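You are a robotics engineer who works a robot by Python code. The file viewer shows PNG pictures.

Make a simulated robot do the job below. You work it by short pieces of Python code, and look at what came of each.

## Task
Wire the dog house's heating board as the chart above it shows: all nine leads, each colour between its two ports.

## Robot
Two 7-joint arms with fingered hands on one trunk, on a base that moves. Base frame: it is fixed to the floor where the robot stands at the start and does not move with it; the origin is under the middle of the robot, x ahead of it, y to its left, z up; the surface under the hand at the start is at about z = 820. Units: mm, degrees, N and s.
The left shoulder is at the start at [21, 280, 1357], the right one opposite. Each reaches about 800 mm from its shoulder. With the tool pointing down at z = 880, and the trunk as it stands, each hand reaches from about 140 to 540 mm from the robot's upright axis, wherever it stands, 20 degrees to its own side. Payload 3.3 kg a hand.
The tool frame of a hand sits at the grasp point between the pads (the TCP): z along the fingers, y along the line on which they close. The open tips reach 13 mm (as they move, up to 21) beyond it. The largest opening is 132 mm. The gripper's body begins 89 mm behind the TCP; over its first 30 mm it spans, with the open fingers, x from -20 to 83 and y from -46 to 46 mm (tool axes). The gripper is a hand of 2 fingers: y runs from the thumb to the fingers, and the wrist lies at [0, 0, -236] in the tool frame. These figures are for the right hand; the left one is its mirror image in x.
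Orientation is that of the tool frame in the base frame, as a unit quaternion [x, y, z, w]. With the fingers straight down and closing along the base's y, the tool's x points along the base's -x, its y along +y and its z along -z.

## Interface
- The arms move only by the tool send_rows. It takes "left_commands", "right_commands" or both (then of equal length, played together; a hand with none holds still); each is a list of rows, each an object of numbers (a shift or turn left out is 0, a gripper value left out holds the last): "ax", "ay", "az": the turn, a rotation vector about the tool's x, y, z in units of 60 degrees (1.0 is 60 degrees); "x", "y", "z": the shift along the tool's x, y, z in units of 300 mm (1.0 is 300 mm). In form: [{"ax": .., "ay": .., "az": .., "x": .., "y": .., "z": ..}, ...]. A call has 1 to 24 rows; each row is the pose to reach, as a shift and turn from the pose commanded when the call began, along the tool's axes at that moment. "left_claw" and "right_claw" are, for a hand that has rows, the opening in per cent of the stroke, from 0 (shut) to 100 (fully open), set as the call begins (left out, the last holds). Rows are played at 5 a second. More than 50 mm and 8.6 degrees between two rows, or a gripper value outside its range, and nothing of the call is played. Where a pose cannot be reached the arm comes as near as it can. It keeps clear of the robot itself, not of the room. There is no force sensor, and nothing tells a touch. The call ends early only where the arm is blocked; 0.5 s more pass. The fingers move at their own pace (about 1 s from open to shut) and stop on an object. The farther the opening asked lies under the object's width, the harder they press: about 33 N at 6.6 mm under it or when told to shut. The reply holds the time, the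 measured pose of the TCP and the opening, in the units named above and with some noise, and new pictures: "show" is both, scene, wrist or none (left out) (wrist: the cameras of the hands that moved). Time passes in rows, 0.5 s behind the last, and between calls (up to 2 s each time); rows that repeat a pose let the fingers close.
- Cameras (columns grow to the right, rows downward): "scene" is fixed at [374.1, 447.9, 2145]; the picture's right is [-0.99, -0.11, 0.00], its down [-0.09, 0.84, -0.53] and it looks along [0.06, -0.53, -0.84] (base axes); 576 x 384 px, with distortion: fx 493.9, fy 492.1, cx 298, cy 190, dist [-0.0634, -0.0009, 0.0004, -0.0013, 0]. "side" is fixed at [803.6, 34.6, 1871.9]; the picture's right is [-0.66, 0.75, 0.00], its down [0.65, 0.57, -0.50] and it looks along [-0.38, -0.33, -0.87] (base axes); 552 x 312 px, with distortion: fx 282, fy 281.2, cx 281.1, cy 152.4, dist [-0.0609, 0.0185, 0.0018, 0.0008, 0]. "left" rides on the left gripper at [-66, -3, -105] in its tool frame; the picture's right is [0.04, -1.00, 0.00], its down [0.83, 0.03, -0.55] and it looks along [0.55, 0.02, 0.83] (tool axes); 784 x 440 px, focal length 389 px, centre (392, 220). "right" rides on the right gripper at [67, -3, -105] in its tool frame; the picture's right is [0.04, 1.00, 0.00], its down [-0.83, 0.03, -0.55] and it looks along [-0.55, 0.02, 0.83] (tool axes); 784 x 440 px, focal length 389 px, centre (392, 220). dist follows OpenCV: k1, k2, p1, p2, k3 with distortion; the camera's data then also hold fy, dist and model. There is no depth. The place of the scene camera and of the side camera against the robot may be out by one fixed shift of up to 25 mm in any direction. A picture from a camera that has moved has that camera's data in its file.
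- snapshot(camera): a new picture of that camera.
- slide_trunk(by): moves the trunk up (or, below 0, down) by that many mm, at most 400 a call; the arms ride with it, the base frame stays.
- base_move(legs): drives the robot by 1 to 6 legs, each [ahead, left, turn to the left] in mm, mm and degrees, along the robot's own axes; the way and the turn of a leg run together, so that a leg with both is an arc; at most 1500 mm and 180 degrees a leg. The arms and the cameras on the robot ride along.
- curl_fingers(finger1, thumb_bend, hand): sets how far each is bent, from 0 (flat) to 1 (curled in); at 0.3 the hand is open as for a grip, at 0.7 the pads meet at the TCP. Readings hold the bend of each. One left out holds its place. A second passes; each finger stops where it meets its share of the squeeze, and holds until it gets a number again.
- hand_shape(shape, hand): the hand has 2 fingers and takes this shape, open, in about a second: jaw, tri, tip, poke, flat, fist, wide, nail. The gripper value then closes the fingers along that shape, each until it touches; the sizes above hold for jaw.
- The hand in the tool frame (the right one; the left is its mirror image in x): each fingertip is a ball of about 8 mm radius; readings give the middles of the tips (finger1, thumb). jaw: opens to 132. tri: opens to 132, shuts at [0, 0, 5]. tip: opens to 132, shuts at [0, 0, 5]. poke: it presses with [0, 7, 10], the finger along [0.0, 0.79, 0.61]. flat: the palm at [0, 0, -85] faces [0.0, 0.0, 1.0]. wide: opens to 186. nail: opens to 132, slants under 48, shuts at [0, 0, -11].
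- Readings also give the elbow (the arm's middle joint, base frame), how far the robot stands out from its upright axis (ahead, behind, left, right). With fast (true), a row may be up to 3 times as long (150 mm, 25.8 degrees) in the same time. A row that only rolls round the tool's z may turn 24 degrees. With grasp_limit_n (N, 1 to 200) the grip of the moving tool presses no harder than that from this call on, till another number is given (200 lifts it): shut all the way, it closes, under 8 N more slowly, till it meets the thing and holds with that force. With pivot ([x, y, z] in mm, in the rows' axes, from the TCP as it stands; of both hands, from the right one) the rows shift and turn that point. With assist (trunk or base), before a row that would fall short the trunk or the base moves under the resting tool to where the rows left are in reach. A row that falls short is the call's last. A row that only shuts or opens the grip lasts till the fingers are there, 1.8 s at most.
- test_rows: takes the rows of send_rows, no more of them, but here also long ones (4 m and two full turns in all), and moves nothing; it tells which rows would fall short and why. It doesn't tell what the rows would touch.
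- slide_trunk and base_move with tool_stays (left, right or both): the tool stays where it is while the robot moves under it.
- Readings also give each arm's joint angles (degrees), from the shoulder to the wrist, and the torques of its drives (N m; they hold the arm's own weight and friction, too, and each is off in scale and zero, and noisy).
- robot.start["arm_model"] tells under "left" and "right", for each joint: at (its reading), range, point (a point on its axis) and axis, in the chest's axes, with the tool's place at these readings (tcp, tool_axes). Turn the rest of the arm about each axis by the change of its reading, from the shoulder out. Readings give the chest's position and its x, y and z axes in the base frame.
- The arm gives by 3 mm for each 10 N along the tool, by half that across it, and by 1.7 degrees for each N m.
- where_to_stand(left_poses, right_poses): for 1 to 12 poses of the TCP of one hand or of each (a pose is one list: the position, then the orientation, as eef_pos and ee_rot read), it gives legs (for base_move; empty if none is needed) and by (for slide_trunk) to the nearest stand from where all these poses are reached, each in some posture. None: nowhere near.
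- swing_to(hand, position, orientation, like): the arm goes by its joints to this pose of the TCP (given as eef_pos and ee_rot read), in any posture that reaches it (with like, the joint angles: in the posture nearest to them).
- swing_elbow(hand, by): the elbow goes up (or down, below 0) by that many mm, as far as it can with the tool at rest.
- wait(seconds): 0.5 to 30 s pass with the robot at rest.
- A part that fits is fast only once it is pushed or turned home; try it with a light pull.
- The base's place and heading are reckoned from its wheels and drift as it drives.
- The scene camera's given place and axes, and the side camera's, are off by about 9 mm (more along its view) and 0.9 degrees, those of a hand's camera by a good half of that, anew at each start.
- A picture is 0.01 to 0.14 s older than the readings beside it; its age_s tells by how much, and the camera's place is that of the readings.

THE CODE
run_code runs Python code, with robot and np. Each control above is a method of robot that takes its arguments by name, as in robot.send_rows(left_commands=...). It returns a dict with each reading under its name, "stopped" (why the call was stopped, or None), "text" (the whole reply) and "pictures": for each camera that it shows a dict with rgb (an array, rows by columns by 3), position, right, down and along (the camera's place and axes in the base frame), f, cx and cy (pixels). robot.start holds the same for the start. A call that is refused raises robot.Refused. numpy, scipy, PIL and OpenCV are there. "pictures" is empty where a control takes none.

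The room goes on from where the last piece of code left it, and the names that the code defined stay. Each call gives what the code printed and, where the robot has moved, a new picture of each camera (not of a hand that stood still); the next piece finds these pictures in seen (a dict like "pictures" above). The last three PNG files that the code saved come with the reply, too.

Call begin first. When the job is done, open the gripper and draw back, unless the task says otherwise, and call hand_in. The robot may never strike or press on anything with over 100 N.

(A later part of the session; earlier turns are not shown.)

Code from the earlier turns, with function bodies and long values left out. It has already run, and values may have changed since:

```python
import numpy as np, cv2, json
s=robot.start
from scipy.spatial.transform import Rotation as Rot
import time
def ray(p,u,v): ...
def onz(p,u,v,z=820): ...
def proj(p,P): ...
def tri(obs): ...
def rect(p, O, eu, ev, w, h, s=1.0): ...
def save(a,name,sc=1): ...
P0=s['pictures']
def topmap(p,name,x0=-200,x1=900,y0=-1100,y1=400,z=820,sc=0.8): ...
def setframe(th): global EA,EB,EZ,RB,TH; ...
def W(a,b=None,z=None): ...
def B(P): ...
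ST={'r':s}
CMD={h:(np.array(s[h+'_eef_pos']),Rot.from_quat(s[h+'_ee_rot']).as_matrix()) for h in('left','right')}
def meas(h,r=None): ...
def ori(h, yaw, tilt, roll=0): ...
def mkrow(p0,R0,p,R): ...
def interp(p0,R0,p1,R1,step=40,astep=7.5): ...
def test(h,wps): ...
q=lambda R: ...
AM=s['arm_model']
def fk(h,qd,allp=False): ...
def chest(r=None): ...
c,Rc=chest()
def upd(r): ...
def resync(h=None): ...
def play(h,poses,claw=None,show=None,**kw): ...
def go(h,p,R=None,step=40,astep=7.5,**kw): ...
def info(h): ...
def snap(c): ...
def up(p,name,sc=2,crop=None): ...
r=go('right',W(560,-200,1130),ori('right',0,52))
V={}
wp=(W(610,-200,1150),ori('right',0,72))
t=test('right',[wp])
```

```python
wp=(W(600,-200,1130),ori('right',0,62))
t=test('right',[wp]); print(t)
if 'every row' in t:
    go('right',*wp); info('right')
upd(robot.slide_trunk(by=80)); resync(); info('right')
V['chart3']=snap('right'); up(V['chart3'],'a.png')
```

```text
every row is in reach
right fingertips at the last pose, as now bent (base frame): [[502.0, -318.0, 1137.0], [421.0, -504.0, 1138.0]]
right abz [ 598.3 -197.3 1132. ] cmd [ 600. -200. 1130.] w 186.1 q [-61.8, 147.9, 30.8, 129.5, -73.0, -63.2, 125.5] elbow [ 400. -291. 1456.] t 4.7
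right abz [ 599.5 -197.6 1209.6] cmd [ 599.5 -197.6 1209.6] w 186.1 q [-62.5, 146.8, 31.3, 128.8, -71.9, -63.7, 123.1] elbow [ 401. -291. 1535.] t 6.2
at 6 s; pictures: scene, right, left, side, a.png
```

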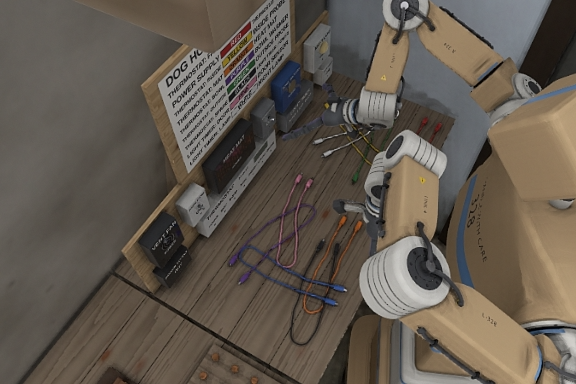

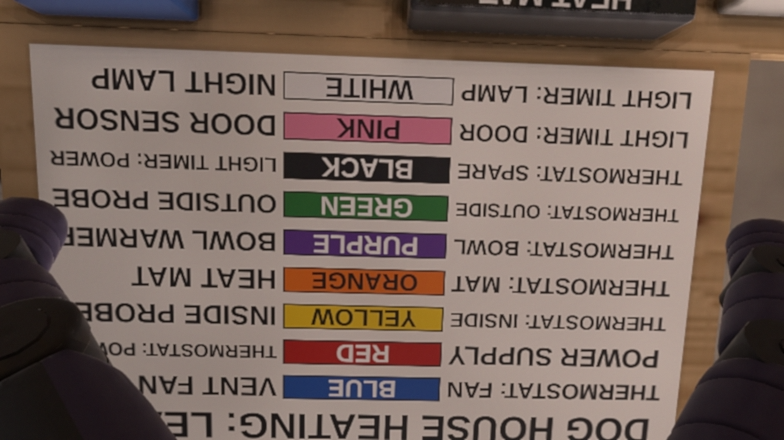

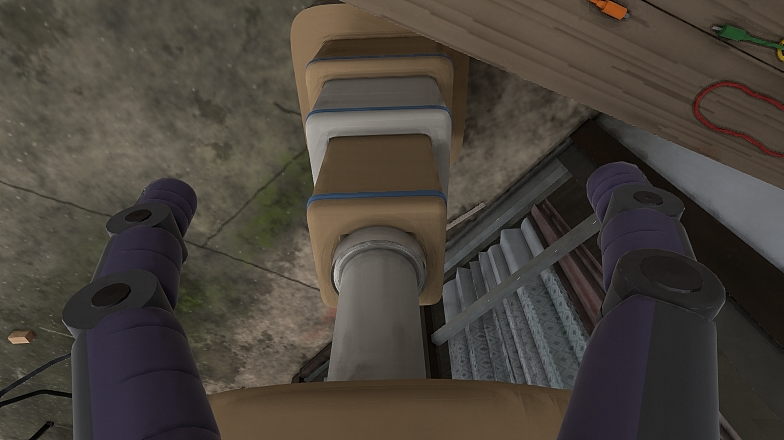

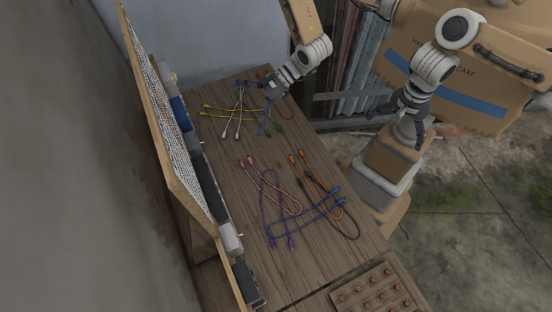

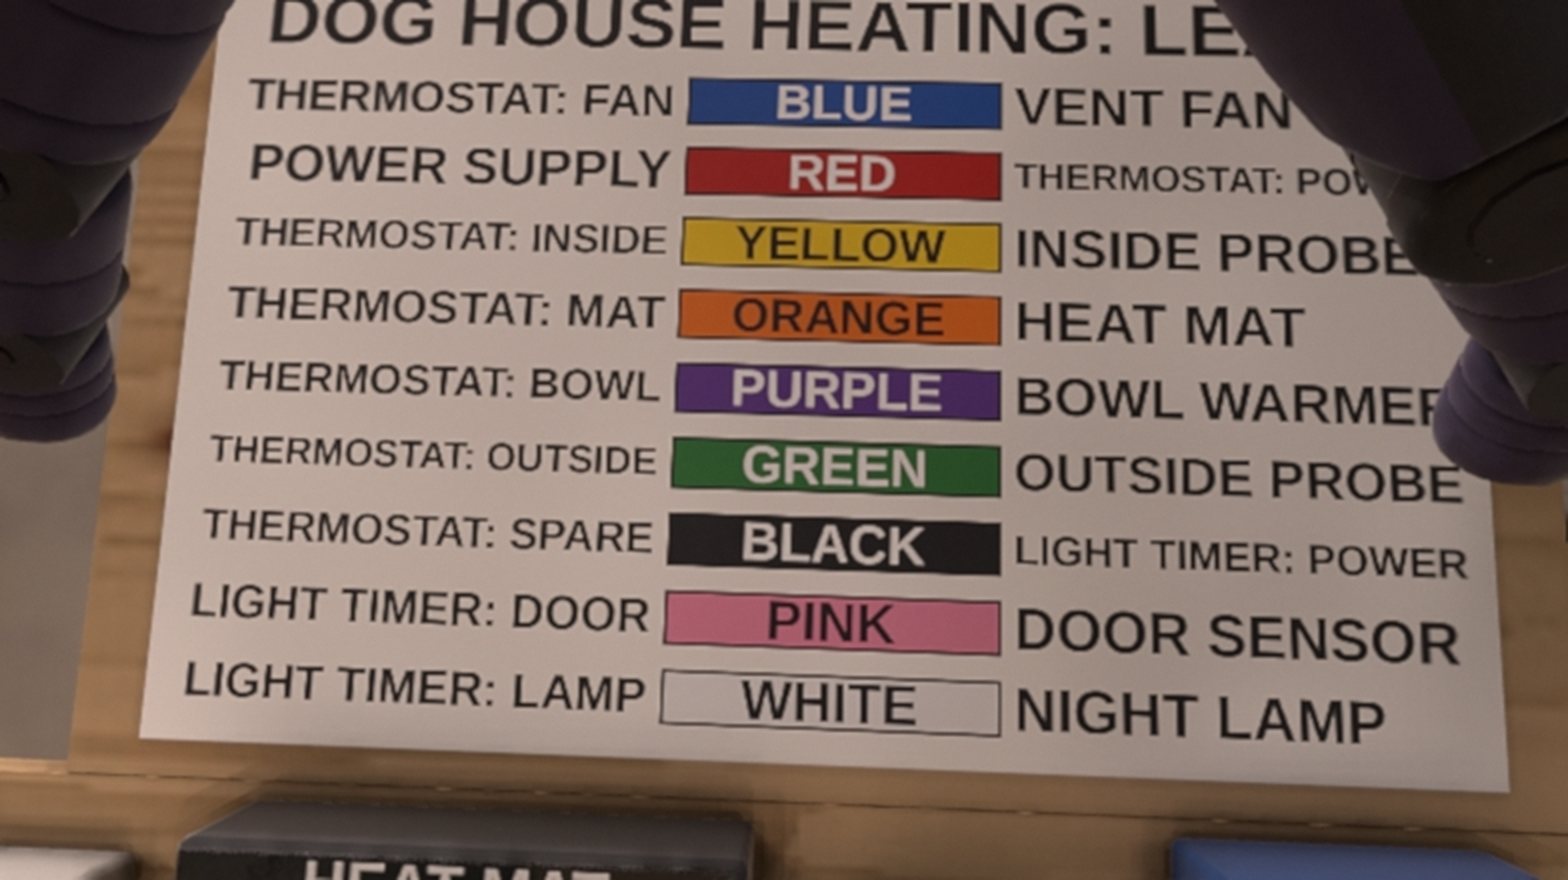

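```python
CHART={'blue':('T_FAN','VENT'),'red':('PSU','T_POWER'),'yellow':('T_INSIDE','INPROBE'),'orange':('T_MAT','MAT'),'purple':('T_BOWL','BOWL'),'green':('T_OUTSIDE','OUTPROBE'),'black':('T_SPARE','L_POWER'),'pink':('L_DOOR','DOOR'),'white':('L_LAMP','LAMP')}
go('right',W(580,-200,1190),ori('right',0,42)); 
upd(robot.slide_trunk(by=-180)); resync(); info('right')
go('right',W(580,-200,980),ori('right',0,42)); info('right')
V['b1']=snap('right'); up(V['b1'],'a.png')
for b in (-450,50):
  print(b,test('right',[(W(580,b,980),ori('right',0,42))]))
```

```text
right abz [ 577.4 -200.6 1012. ] cmd [ 577.4 -200.6 1012. ] w 186.1 q [-48.0, 140.4, 27.0, 127.0, -51.1, -35.3, 96.6] elbow [ 380. -336. 1392.] t 10.5
right abz [ 580.8 -200.7  979.5] cmd [ 580. -200.  980.] w 186.1 q [-55.2, 138.9, 29.2, 124.1, -50.0, -39.7, 94.4] elbow [ 390. -338. 1364.] t 11.2
-450 every row is in reach
right fingertips at the last pose, as now bent (base frame): [[391.0, -544.0, 989.0], [310.0, -730.0, 991.0]]
50 right hand would fall short: row 1 (row 1: joint 1, 2 at its end (1 is at the shoulder); short by 177.0 mm and 0.0 degrees; another posture of the arm reaches the last pose; with assist the robot looks for a place from which the rows are in reach)
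right fingertips at the last pose, as now bent (base frame): [[587.0, -84.0, 988.0], [505.0, -270.0, 990.0]]
at 11 s; pictures: scene, right, left, side, a.png
```

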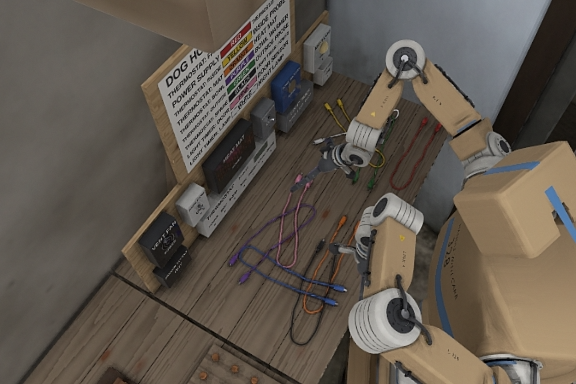

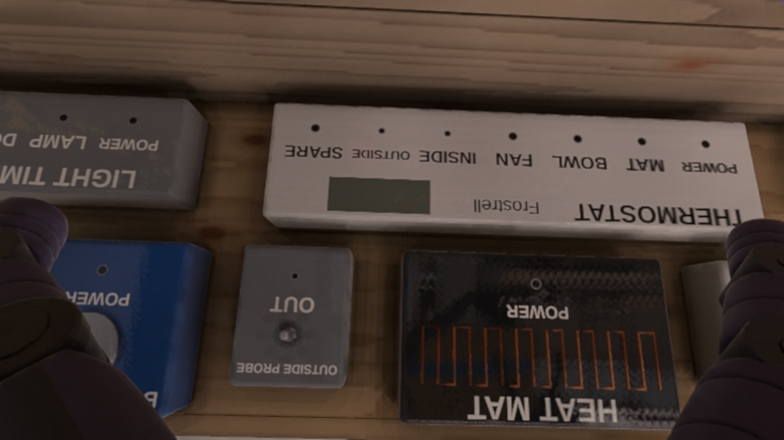

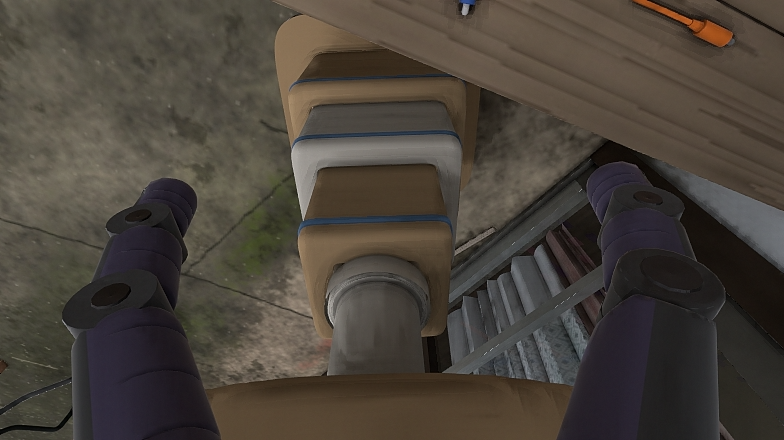

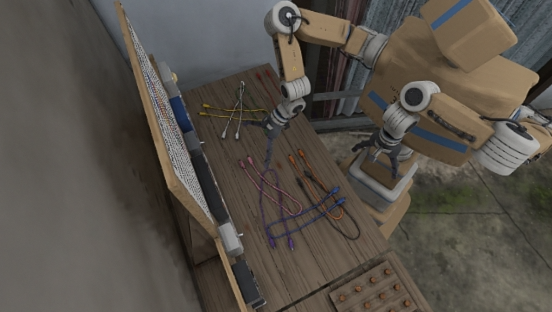

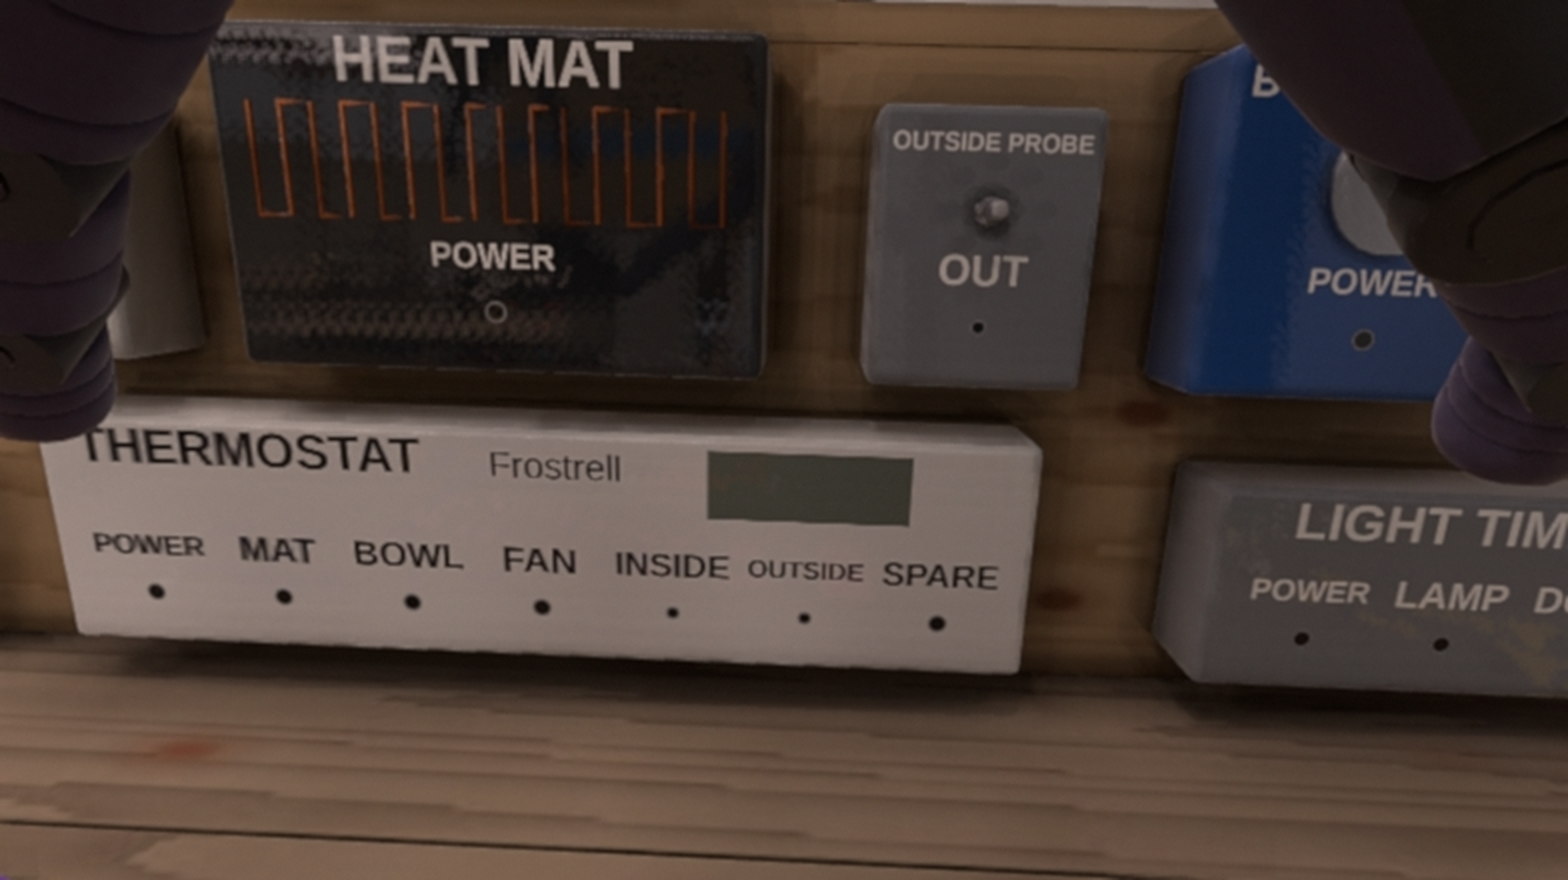

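```python
def tgo(h,p,R,**kw):
    t=test(h,[(np.array(p),R)])
    if 'every row' in t: return go(h,p,R,**kw)
    print('NOT MOVED',t.split('\n')[0]); return None
tgo('right',W(590,-400,980),ori('right',-15,42)); info('right')
V['b2']=snap('right'); up(V['b2'],'a.png')
tgo('right',W(600,-200,980),ori('right',30,42)); info('right')
V['b3']=snap('right'); up(V['b3'],'b.png')
```

```text
right abz [ 591.6 -401.2  980.9] cmd [ 590. -400.  980.] w 186.1 q [-13.0, 86.1, 8.2, 115.2, -62.2, -41.8, 51.6] elbow [ 264. -508. 1237.] t 13.6
right abz [ 601.8 -201.   979.3] cmd [ 600. -200.  980.] w 186.1 q [25.6, 63.6, -15.0, 112.2, -66.6, -31.7, 8.5] elbow [ 306. -454. 1148.] t 16.0
at 16 s; pictures: scene, right, side, a.png, b.png
```

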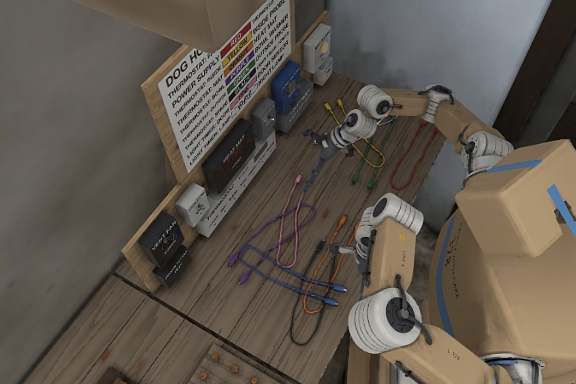

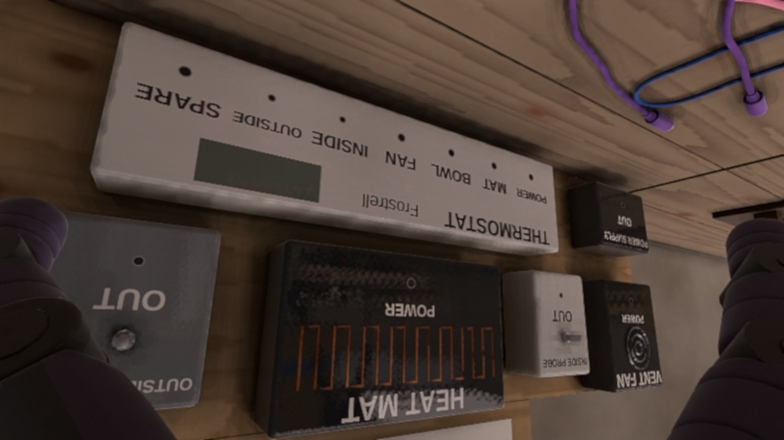

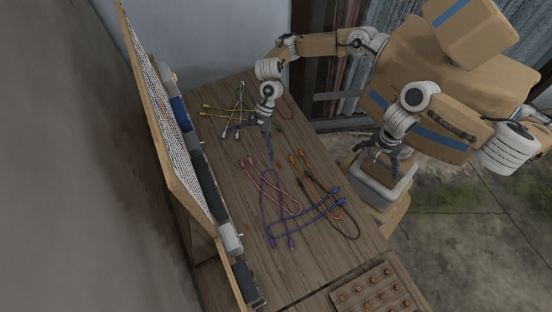

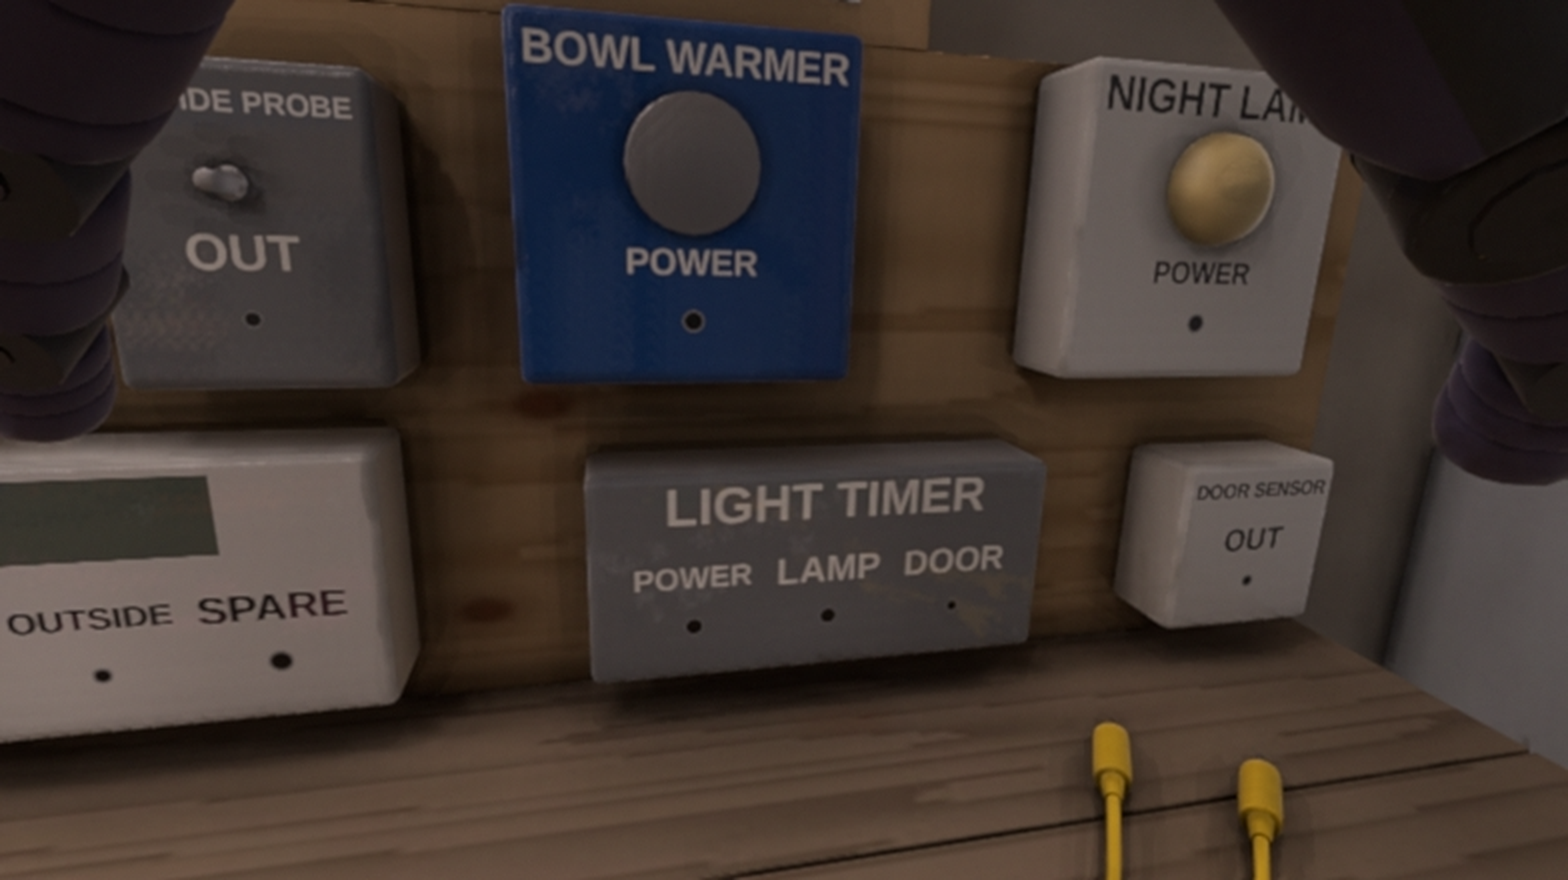

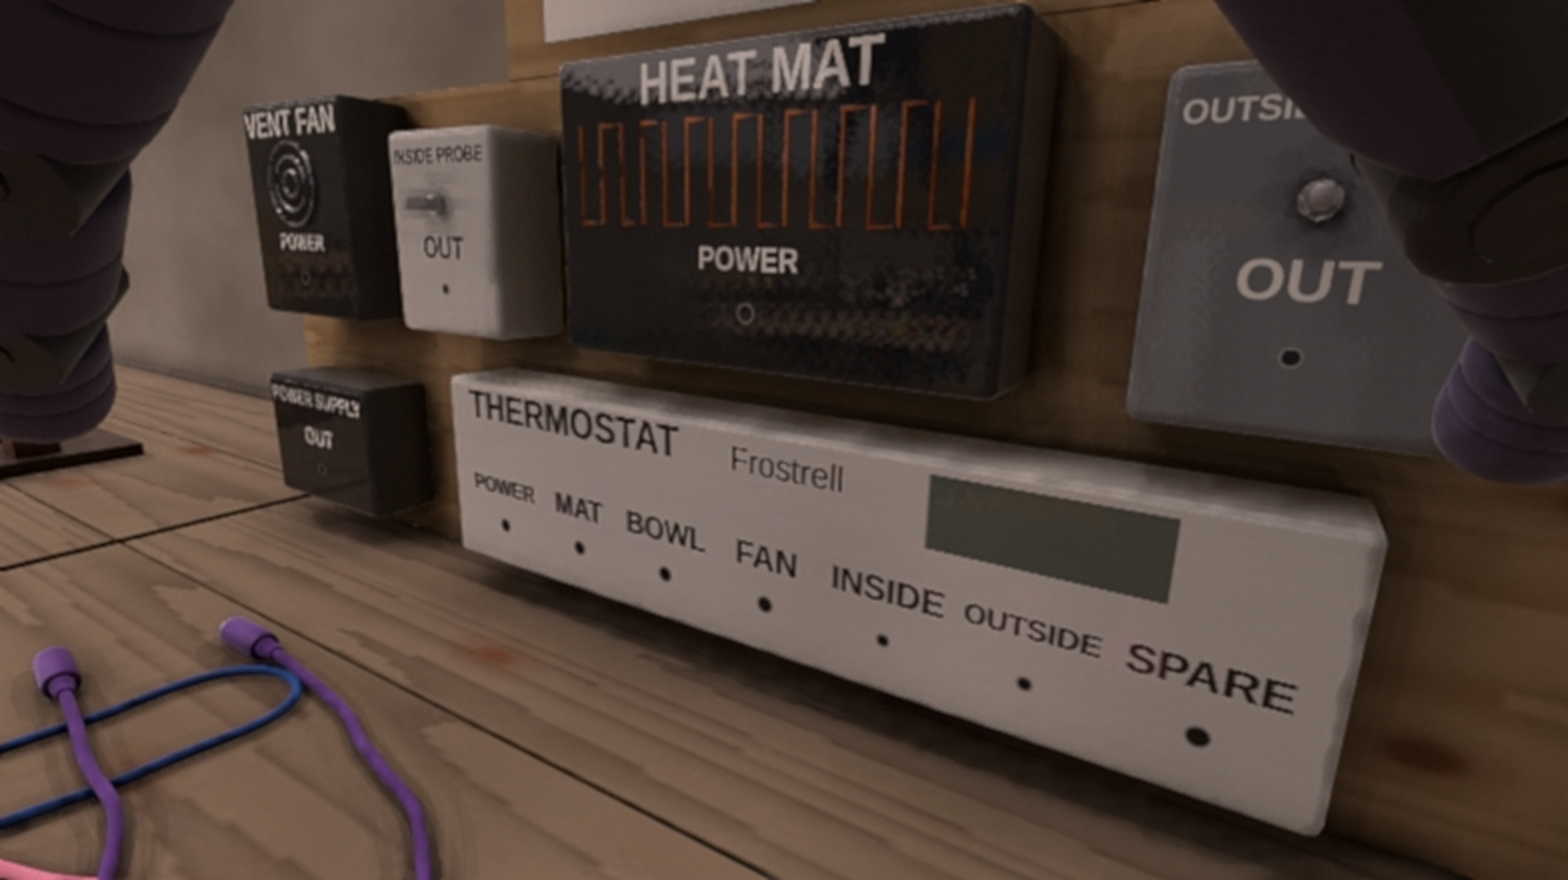

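```python
def fu(U,Vv,sc=2): return 783.5-(U+0.5)/sc, 439.5-(Vv+0.5)/sc
OBS={'b1':{'T_POWER':(156,591),'T_MAT':(283,596),'T_BOWL':(412,602),'T_FAN':(541,607),'T_INSIDE':(672,612),'T_OUTSIDE':(804,618),'T_SPARE':(936,623),'L_POWER':(1301,638),'L_LAMP':(1440,644),'MAT':(496,311),'OUTPROBE':(977,327),'BOWL':(1363,340)},
'b2':{'T_OUTSIDE':(102,675),'T_SPARE':(281,660),'L_POWER':(694,626),'L_LAMP':(827,615),'L_DOOR':(951,605),'DOOR':(1246,580),'LAMP':(1195,323),'BOWL':(693,321),'OUTPROBE':(252,319)},
'b3':{'T_POWER':(505,524),'T_MAT':(579,548),'T_BOWL':(665,574),'T_FAN':(765,604),'T_INSIDE':(882,640),'T_OUTSIDE':(1024,684),'T_SPARE':(1197,736),'MAT':(745,313),'OUTPROBE':(1290,357),'INPROBE':(445,288),'VENT':(306,277),'PSU':(321,468)},
'chart':{'INPROBE':(112,728),'MAT':(531,746),'OUTPROBE':(955,765),'BOWL':(1296,779)}}
names=sorted({n for o in OBS.values() for n in o})
PORT={}
for n in names:
    ob=[(V[k],)+fu(*o[n]) for k,o in OBS.items() if n in o]
    if len(ob)>1:
        X,e=tri(ob); PORT[n]=X; print(n,B(X).round(1),e)
tgo('right',W(500,-200,1000),ori('right',0,0)); info('right')
V['t1']=snap('right'); up(V['t1'],'a.png')
```

```text
BOWL [ 746.9 -405.4  984.6] [0.9, 1.1, 0.9]
INPROBE [755.5  99.6 981.4] [1.0, 1.0]
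L_LAMP [ 745.2 -458.8  866.9] [0.3, 0.3]
L_POWER [ 746.7 -405.6  866.2] [0.3, 0.3]
MAT [753.2 -87.6 983.1] [1.5, 1.9, 1.4]
OUTPROBE [ 749.  -268.   984.2] [1.9, 1.1, 2.7, 0.8]
T_BOWL [768.3 -35.8 853.8] [0.7, 0.7]
T_FAN [770.1 -92.1 853.2] [0.6, 0.6]
T_INSIDE [ 768.3 -150.3  854.5] [0.5, 0.5]
T_MAT [767.4  20.8 854.2] [1.0, 1.0]
T_OUTSIDE [ 750.2 -209.   864.4] [1.7, 1.1, 2.7]
T_POWER [766.6  76.8 854.8] [0.6, 0.6]
T_SPARE [ 749.1 -262.7  865.2] [1.9, 1.0, 2.8]
right abz [ 501.3 -200.6  999.2] cmd [ 500. -200. 1000.] w 186.1 q [110.8, 51.7, -108.7, 101.3, -85.0, 11.1, 71.3] elbow [ 391. -370. 1318.] t 17.9
at 18 s; pictures: scene, right, side, a.png
```

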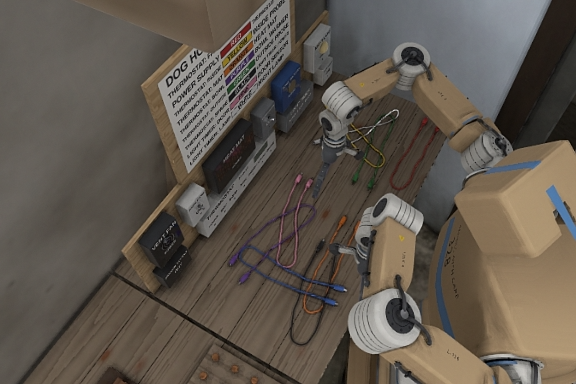

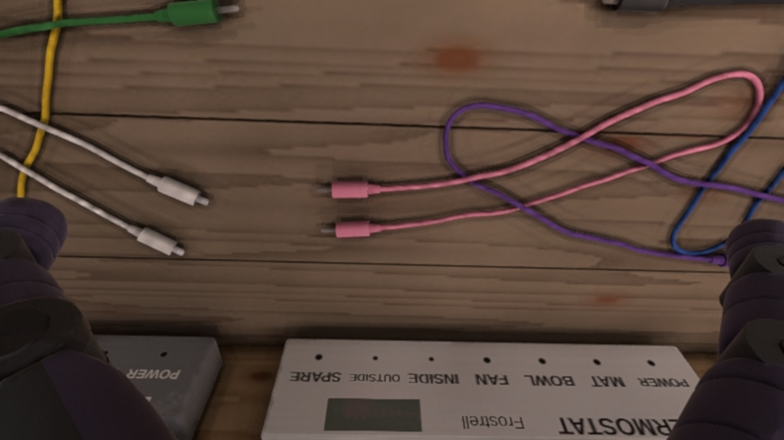

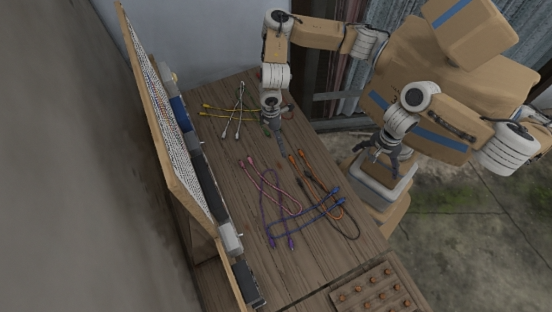

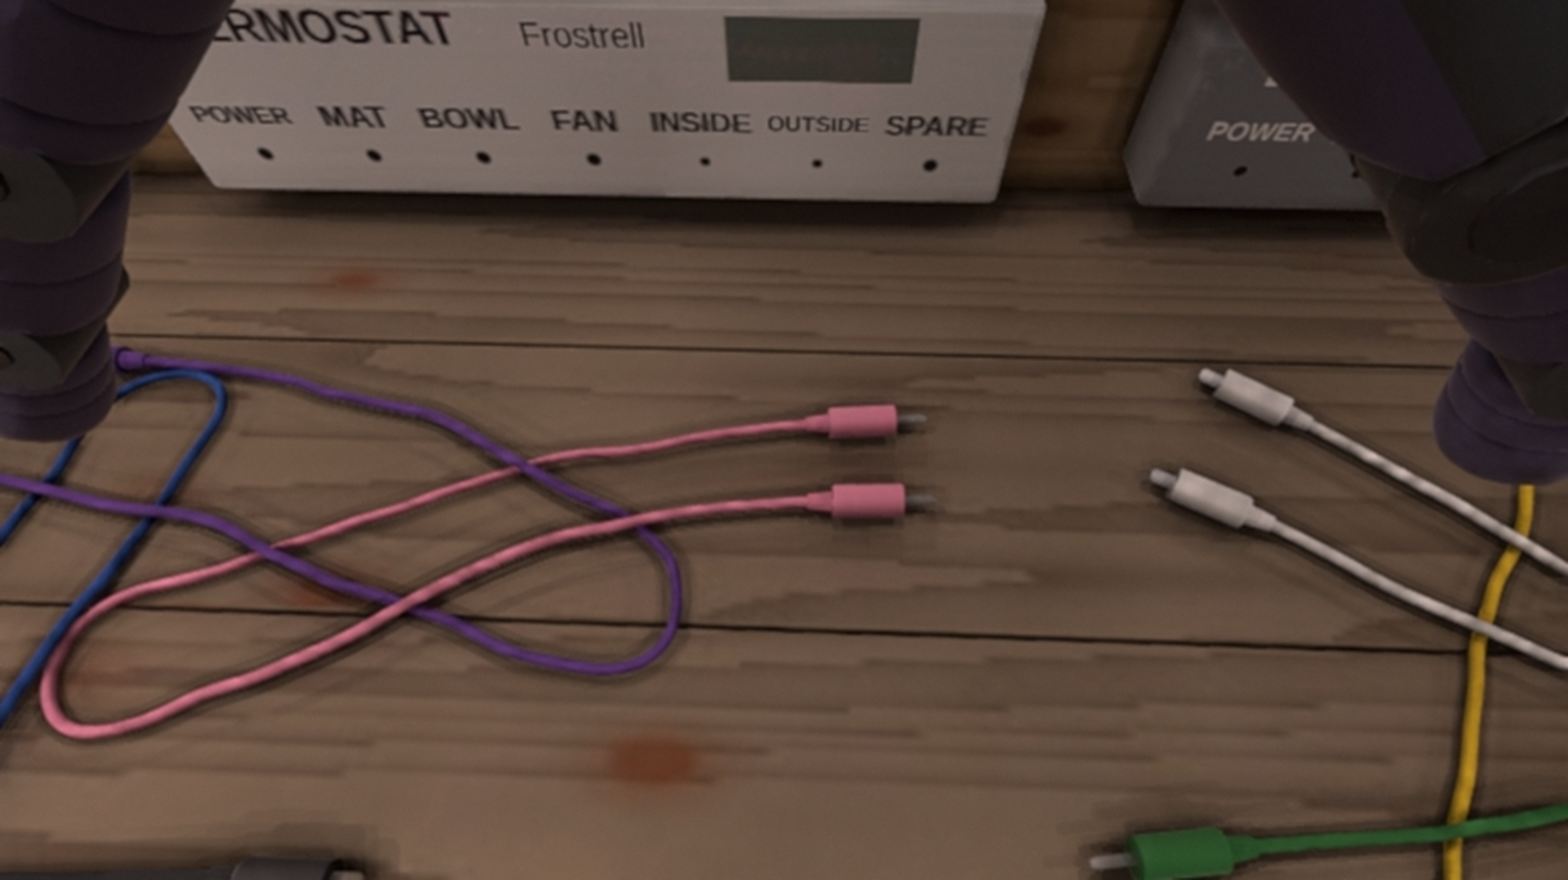

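```python
tgo('right',W(380,-480,1010),ori('right',0,-12)); info('right')
V['t2']=snap('right'); up(V['t2'],'a.png')
upd(robot.hand_shape(shape='wide',hand='left'))
Rl=ori('right',0,20)
tgo('left',W(450,90,1050),Rl); info('left')
V['t3']=snap('left'); save(V['t3']['rgb'],'b.png',2)
```

```text
NOT MOVED right hand would fall short: row 1 (row 1: joint 3, 5 at its end (1 is at the shoulder); short by 158.0 mm and 6.0 degrees; another posture of the arm reaches the last pose; with assist the robot looks for a place from which the rows are in reach)
right abz [ 501.3 -200.6  999.2] cmd [ 500. -200. 1000.] w 186.1 q [110.8, 51.7, -108.7, 101.3, -85.0, 11.1, 71.3] elbow [ 391. -370. 1318.] t 17.9
NOT MOVED left hand would fall short: row 1 (row 1: the arm would meet the robot's body; short by 164.0 mm and 28.0 degrees; no clear posture reaches the last pose from here; it does with the base -71.0 mm ahead and -71.0 to the left; it does with the tool turned by [-13.0, 5.0, -5.0] degrees about the base axes; with assist the robot looks for a place from which the rows are in reach)
left abz [ 270.9   85.8 1084.2] cmd [ 270.3   84.9 1085.4] w 185.9 q [118.9, -13.0, -89.0, 90.3, -83.7, 27.3, -74.8] elbow [ 173.  275. 1391.] t 18.8
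at 19 s; pictures: scene, left, side, a.png, b.png
```

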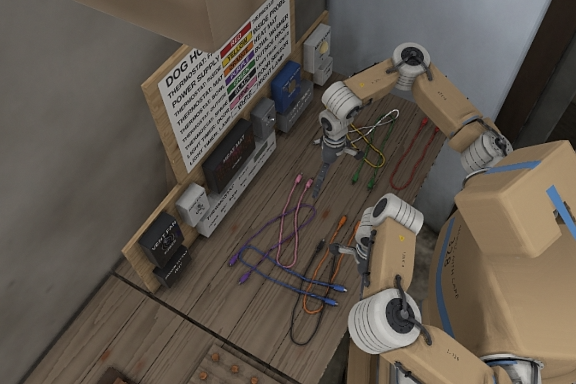

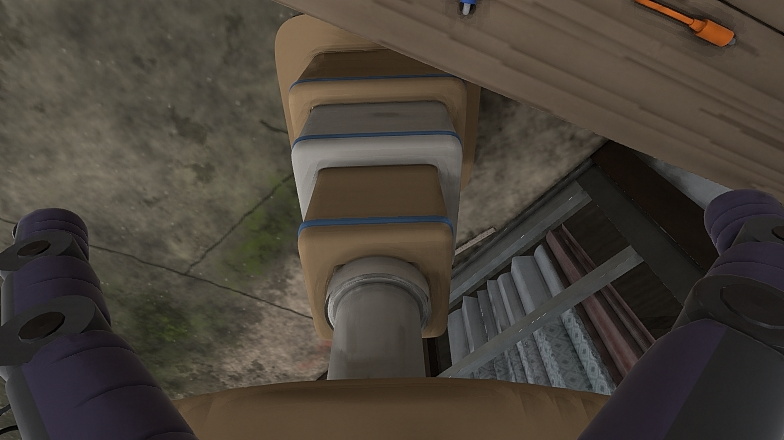

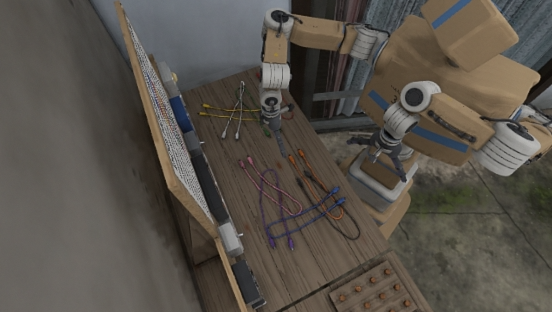

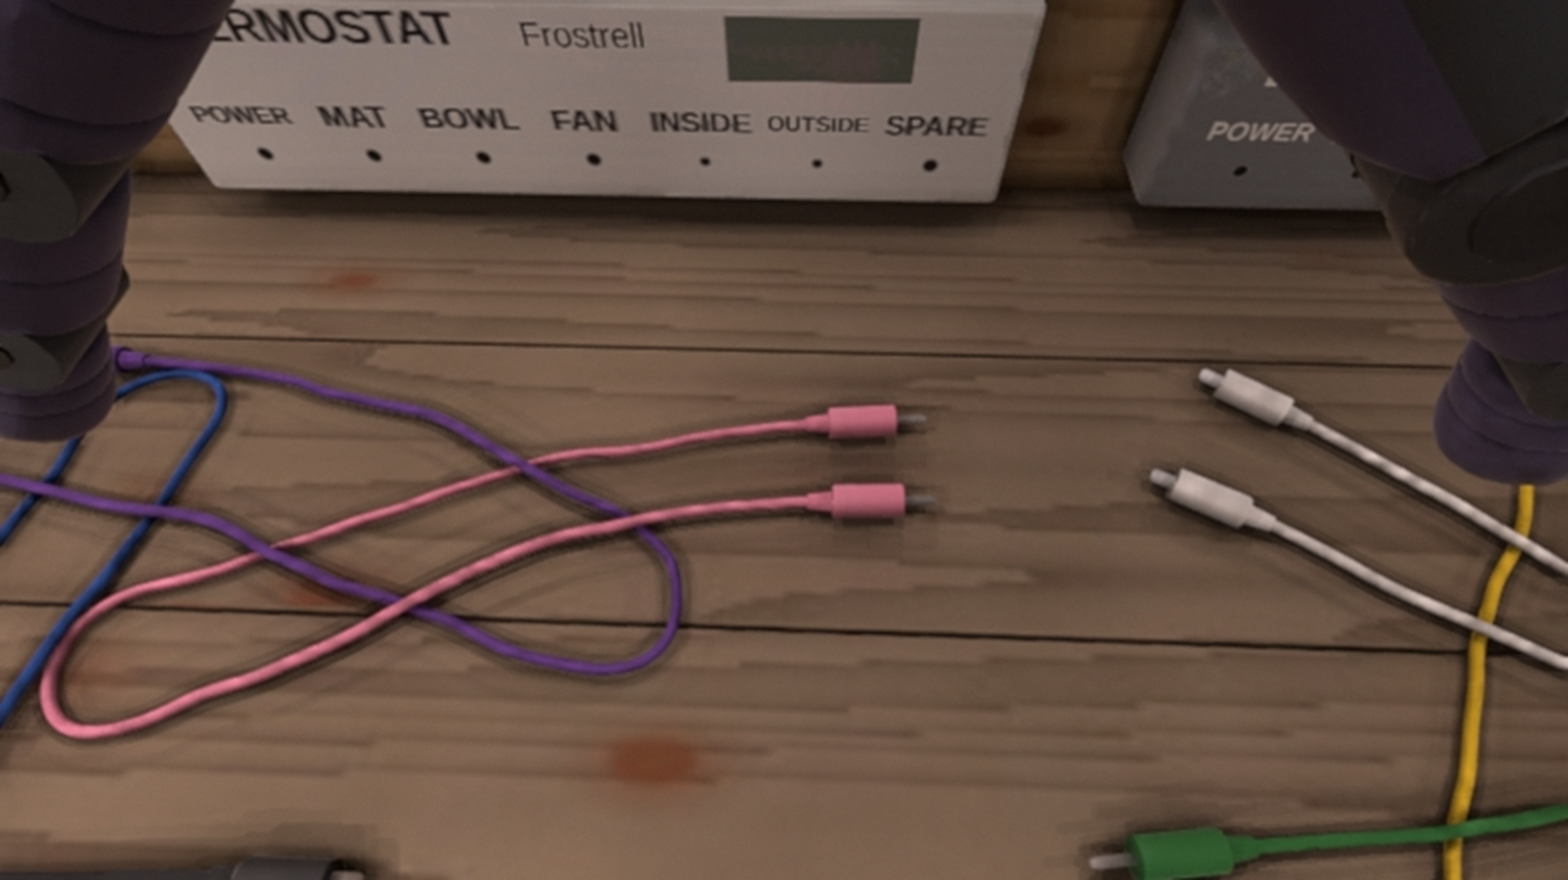

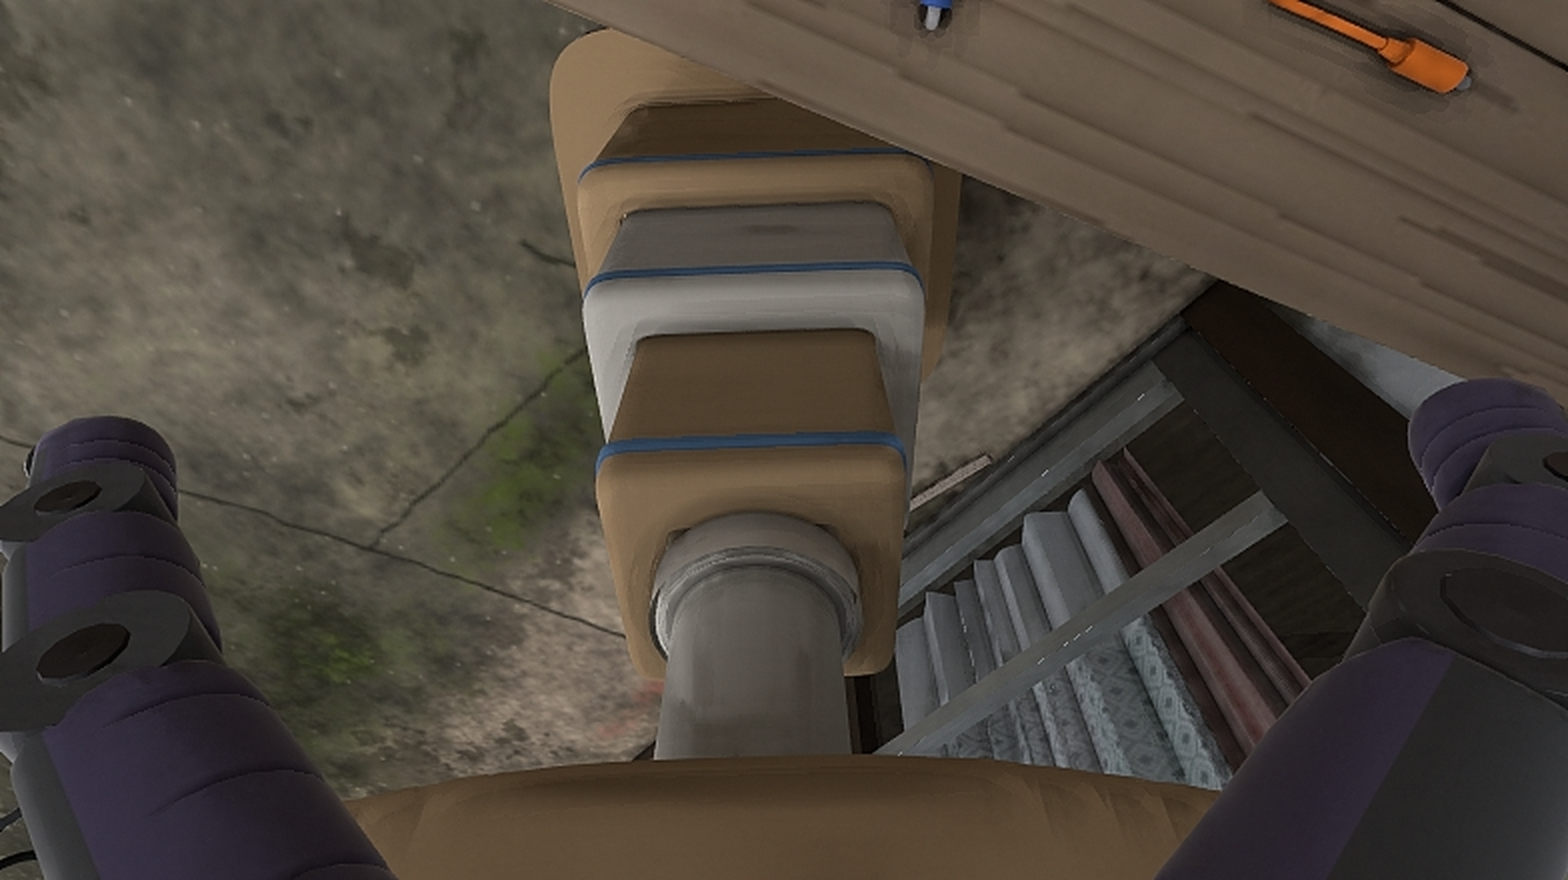

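```python
p=V['t3']
for U,Vv in [(900,575),(1050,435),(1213,283)]: print('floor/wall',B(onz(p,U/2,Vv/2,0)).round(0))
for U,Vv in [(550,0),(940,165),(1440,368)]: print('edge',B(onz(p,U/2,Vv/2,820)).round(0))
for U,Vv in [(551,70),(600,30),(962,180)]: print('base z150',(onz(p,U/2,Vv/2,150)).round(0))
# column corners by triangulation (side camera & left camera)
for U,Vv in [(1290,620),(1568,770)]: print('right edge',B(onz(V['b2'],*fu(U,Vv),820)).round(0))
from scipy.optimize import least_squares
def fkf(h):
    m=AM[h]; A=np.array(m['axis'],float); A/=np.linalg.norm(A,axis=1)[:,None]; Pn=np.array(m['point'],float); at=np.array(m['at']); tcp=np.array(m['tcp']); 
    U_,_,Vt=np.linalg.svd(np.array(m['tool_axes']).T); T0=U_@Vt
    K=[np.array([[0,-a[2],a[1]],[a[2],0,-a[0]],[-a[1],a[0],0]]) for a in A]; K2=[k@k for k in K]; I=np.eye(3)
    def f(qd):
        th=np.radians(qd-at); R=I; t=np.zeros(3); pts=np.zeros((7,3)); ax=np.zeros((7,3))
        for i in range(7):
            pts[i]=R@Pn[i]+t; ax[i]=R@A[i]
            Ri=I+np.sin(th[i])*K[i]+(1-np.cos(th[i]))*K2[i]
            t=R@(Pn[i]-Ri@Pn[i])+t; R=R@Ri
        return R@tcp+t,R@T0,pts,ax
    return f
FK={h:fkf(h) for h in('left','right')}
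LIM=np.array(AM['right']['range'],float)
def ik(h,P,R,q0,it=60,center=0.0,mar=2):
    q=np.array(q0,float); lo=LIM[:,0]+mar; hi=LIM[:,1]-mar; mid=LIM.mean(1); half=(LIM[:,1]-LIM[:,0])/2
    for k in range(it):
        p,T,pts,ax=FK[h](q)
        e=np.r_[(P-p)/200,cv2.Rodrigues(R@T.T)[0].ravel()]
        J=np.vstack([np.cross(ax,p-pts).T/200,ax.T])
        w=np.ones(7)
        for _ in range(2):
            Jw=J*w; Ji=(Jw.T@np.linalg.inv(Jw@Jw.T+1e-4*np.eye(6)))*w[:,None]; dq=Ji@e
            if center and k<it-8:
                u=(q-mid)/half; dq=dq+(np.eye(7)-Ji@J)@(-center*u**5)
            blk=((q<=lo+1e-6)&(dq<0))|((q>=hi-1e-6)&(dq>0))
            if not blk.any(): break
            w[blk]=0
        n=np.abs(dq).max()
        if n>0.4: dq*=0.4/n
        q=np.clip(q+np.degrees(dq),lo,hi)
        if not center and np.linalg.norm(e)<1e-4: break
    p,T,pts,ax=FK[h](q); err=np.linalg.norm(P-p)+200*np.linalg.norm(cv2.Rodrigues(R@T.T)[0])
    return q,err,pts
def margin(q): return float(np.minimum(q-LIM[:,0],LIM[:,1]-q).min())
rng=np.random.default_rng(0)
def iks(h,Pw,Rw,c=None,Rc=None,n=14):
    if c is None: c,Rc=chest()
    P=Rc.T@(Pw-c); R=Rc.T@Rw; out=[]
    for i in range(n):
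        q,e,pts=ik(h,P,R,rng.uniform(LIM[:,0],LIM[:,1]),50,0.5)
        if e<1.5 and not any(np.abs(q-o[0]).max()<12 for o in out): out.append((q,margin(q),B(c+Rc@pts[3])))
    return sorted(out,key=lambda o:-o[1])
for q4 in (2,20,45,90,144):
    qq=np.array(AM['right']['at']); qq[3]=q4; _,_,pts,_=FK['right'](qq); print(q4,np.linalg.norm(pts[5]-pts[1]).round(0))
t0=time.time()
for a,b,z,yaw,t in [(730,-260,865,0,25),(730,-260,985,0,25),(380,-480,1010,0,-12),(500,-200,828,-90,25),(450,-200,828,90,25)]:
    print(a,b,z,yaw,t)
    for o in iks('right',W(a,b,z),ori('right',yaw,t)): print('   ',o[0].round(0),round(o[1]),o[2].round(0))
print(time.time()-t0)
```

```text
floor/wall [-633. -516.    0.]
floor/wall [-221. -623.    0.]
floor/wall [ 128. -714.    0.]
edge [276. 192. 820.]
edge [273.   9. 820.]
edge [ 274. -292.  820.]
base z150 [214. 259. 150.]
base z150 [255. 192. 150.]
base z150 [  62. -254.  150.]
right edge [ 783. -734.  820.]
right edge [ 657. -738.  820.]
2 522.0
20 523.0
45 504.0
90 413.0
144 232.0
730 -260 865 0 25
    [ 44.  18.  17.  51.  -4. -72. -88.] 41 [ 360. -257. 1077.]
    [ 73.  38. -80.  31. -53. -12.  11.] 29 [ 410. -300. 1189.]
    [ 67.  38. -57.  30. -54. -25.  -4.] 28 [ 405. -304. 1174.]
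    [ 84.  11. 122.  39.  44.   4. 143.] 25 [ 418. -212. 1213.]
730 -260 985 0 25
    [102.   6. 117.  54.  53.   9. 135.] 29 [ 414. -189. 1301.]
    [ 55.  25.  18.  55. -52. -87. -46.] 28 [ 391. -282. 1130.]
    [ 91.  44. -89.  45. -68. -11.  22.] 16 [ 413. -327. 1261.]
380 -480 1010 0 -12
    [123.  22. 102. 104.  55.  34.  72.] 29 [ 389. -287. 1390.]
    [ -3. 126. -35. 104. -56.  34.  32.] 21 [ 257. -461. 1416.]
500 -200 828 -90 25
    [  85.   21. -123.   70.  -79.   -0.  164.] 5 [ 419. -216. 1216.]
    [  91.   17. -137.   73.  -69.    9.  170.] 2 [ 419. -200. 1238.]
450 -200 828 90 25
    [ 48.  72. -73. 101. -50.   1. -45.] 34 [ 320. -460. 1186.]
    [ 91.   7. 132.  97.  73.  -9.   8.] 11 [ 417. -188. 1241.]
2.081416368484497
at 19 s; pictures: none, as the robot has not moved
```

```python
print(tri([(P0['left'],304,215),(P0['side'],1230/3,505/3)]))
print(tri([(P0['left'],449,209),(P0['side'],1117/3,437/3)]))
print(tri([(P0['left'],300,130),(P0['side'],1175/3,603/3)]))
print(tri([(P0['left'],455,122),(P0['side'],1045/3,520/3)]))
sd=snap('side'); save(np.ascontiguousarray(sd['rgb'][20:260,300:552]),'a.png',5)
print(ST['r']['text'][-500:])
```

```text
(array([ 92.15381324,  89.78137758, 885.38474426]), [0.0, 0.0])
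(array([ 88.14624975, -86.79947214, 871.63126438]), [5.6, 5.6])
(array([127.89783362, 126.41408456, 661.29191192]), [10.5, 10.5])
(array([  79.25425789, -135.60872706,  532.84223214]), [10.5, 10.5])
: [0.02, 0.0]
right_fingertips: [[-0.3, 101.7, -12.7], [-0.6, -100.3, -15.2]]
right_joint angles: [110.7, 51.6, -108.6, 101.3, -85.0, 11.1, 71.1]
right_joint torques: [11.81, -2.17, 5.26, -1.02, -0.01, -0.01, 0.01]
right_elbow: [216.6, -493.2, 1318.7]
trunk travel left (down, up): [-538.0, 223.0]
robot x, y, heading: [-3.3, -0.1, 0.1]
stands out: [435.0, 280.0, 337.0, 569.0]
chest position: [5.7, -5.8, 1258.2]
chest axes: [[0.9999, 0.0001, -0.0141], [0.0, 1.0, 0.0047], [0.0141, -0.0047, 0.9999]]
at 19 s; pictures: a.png
```

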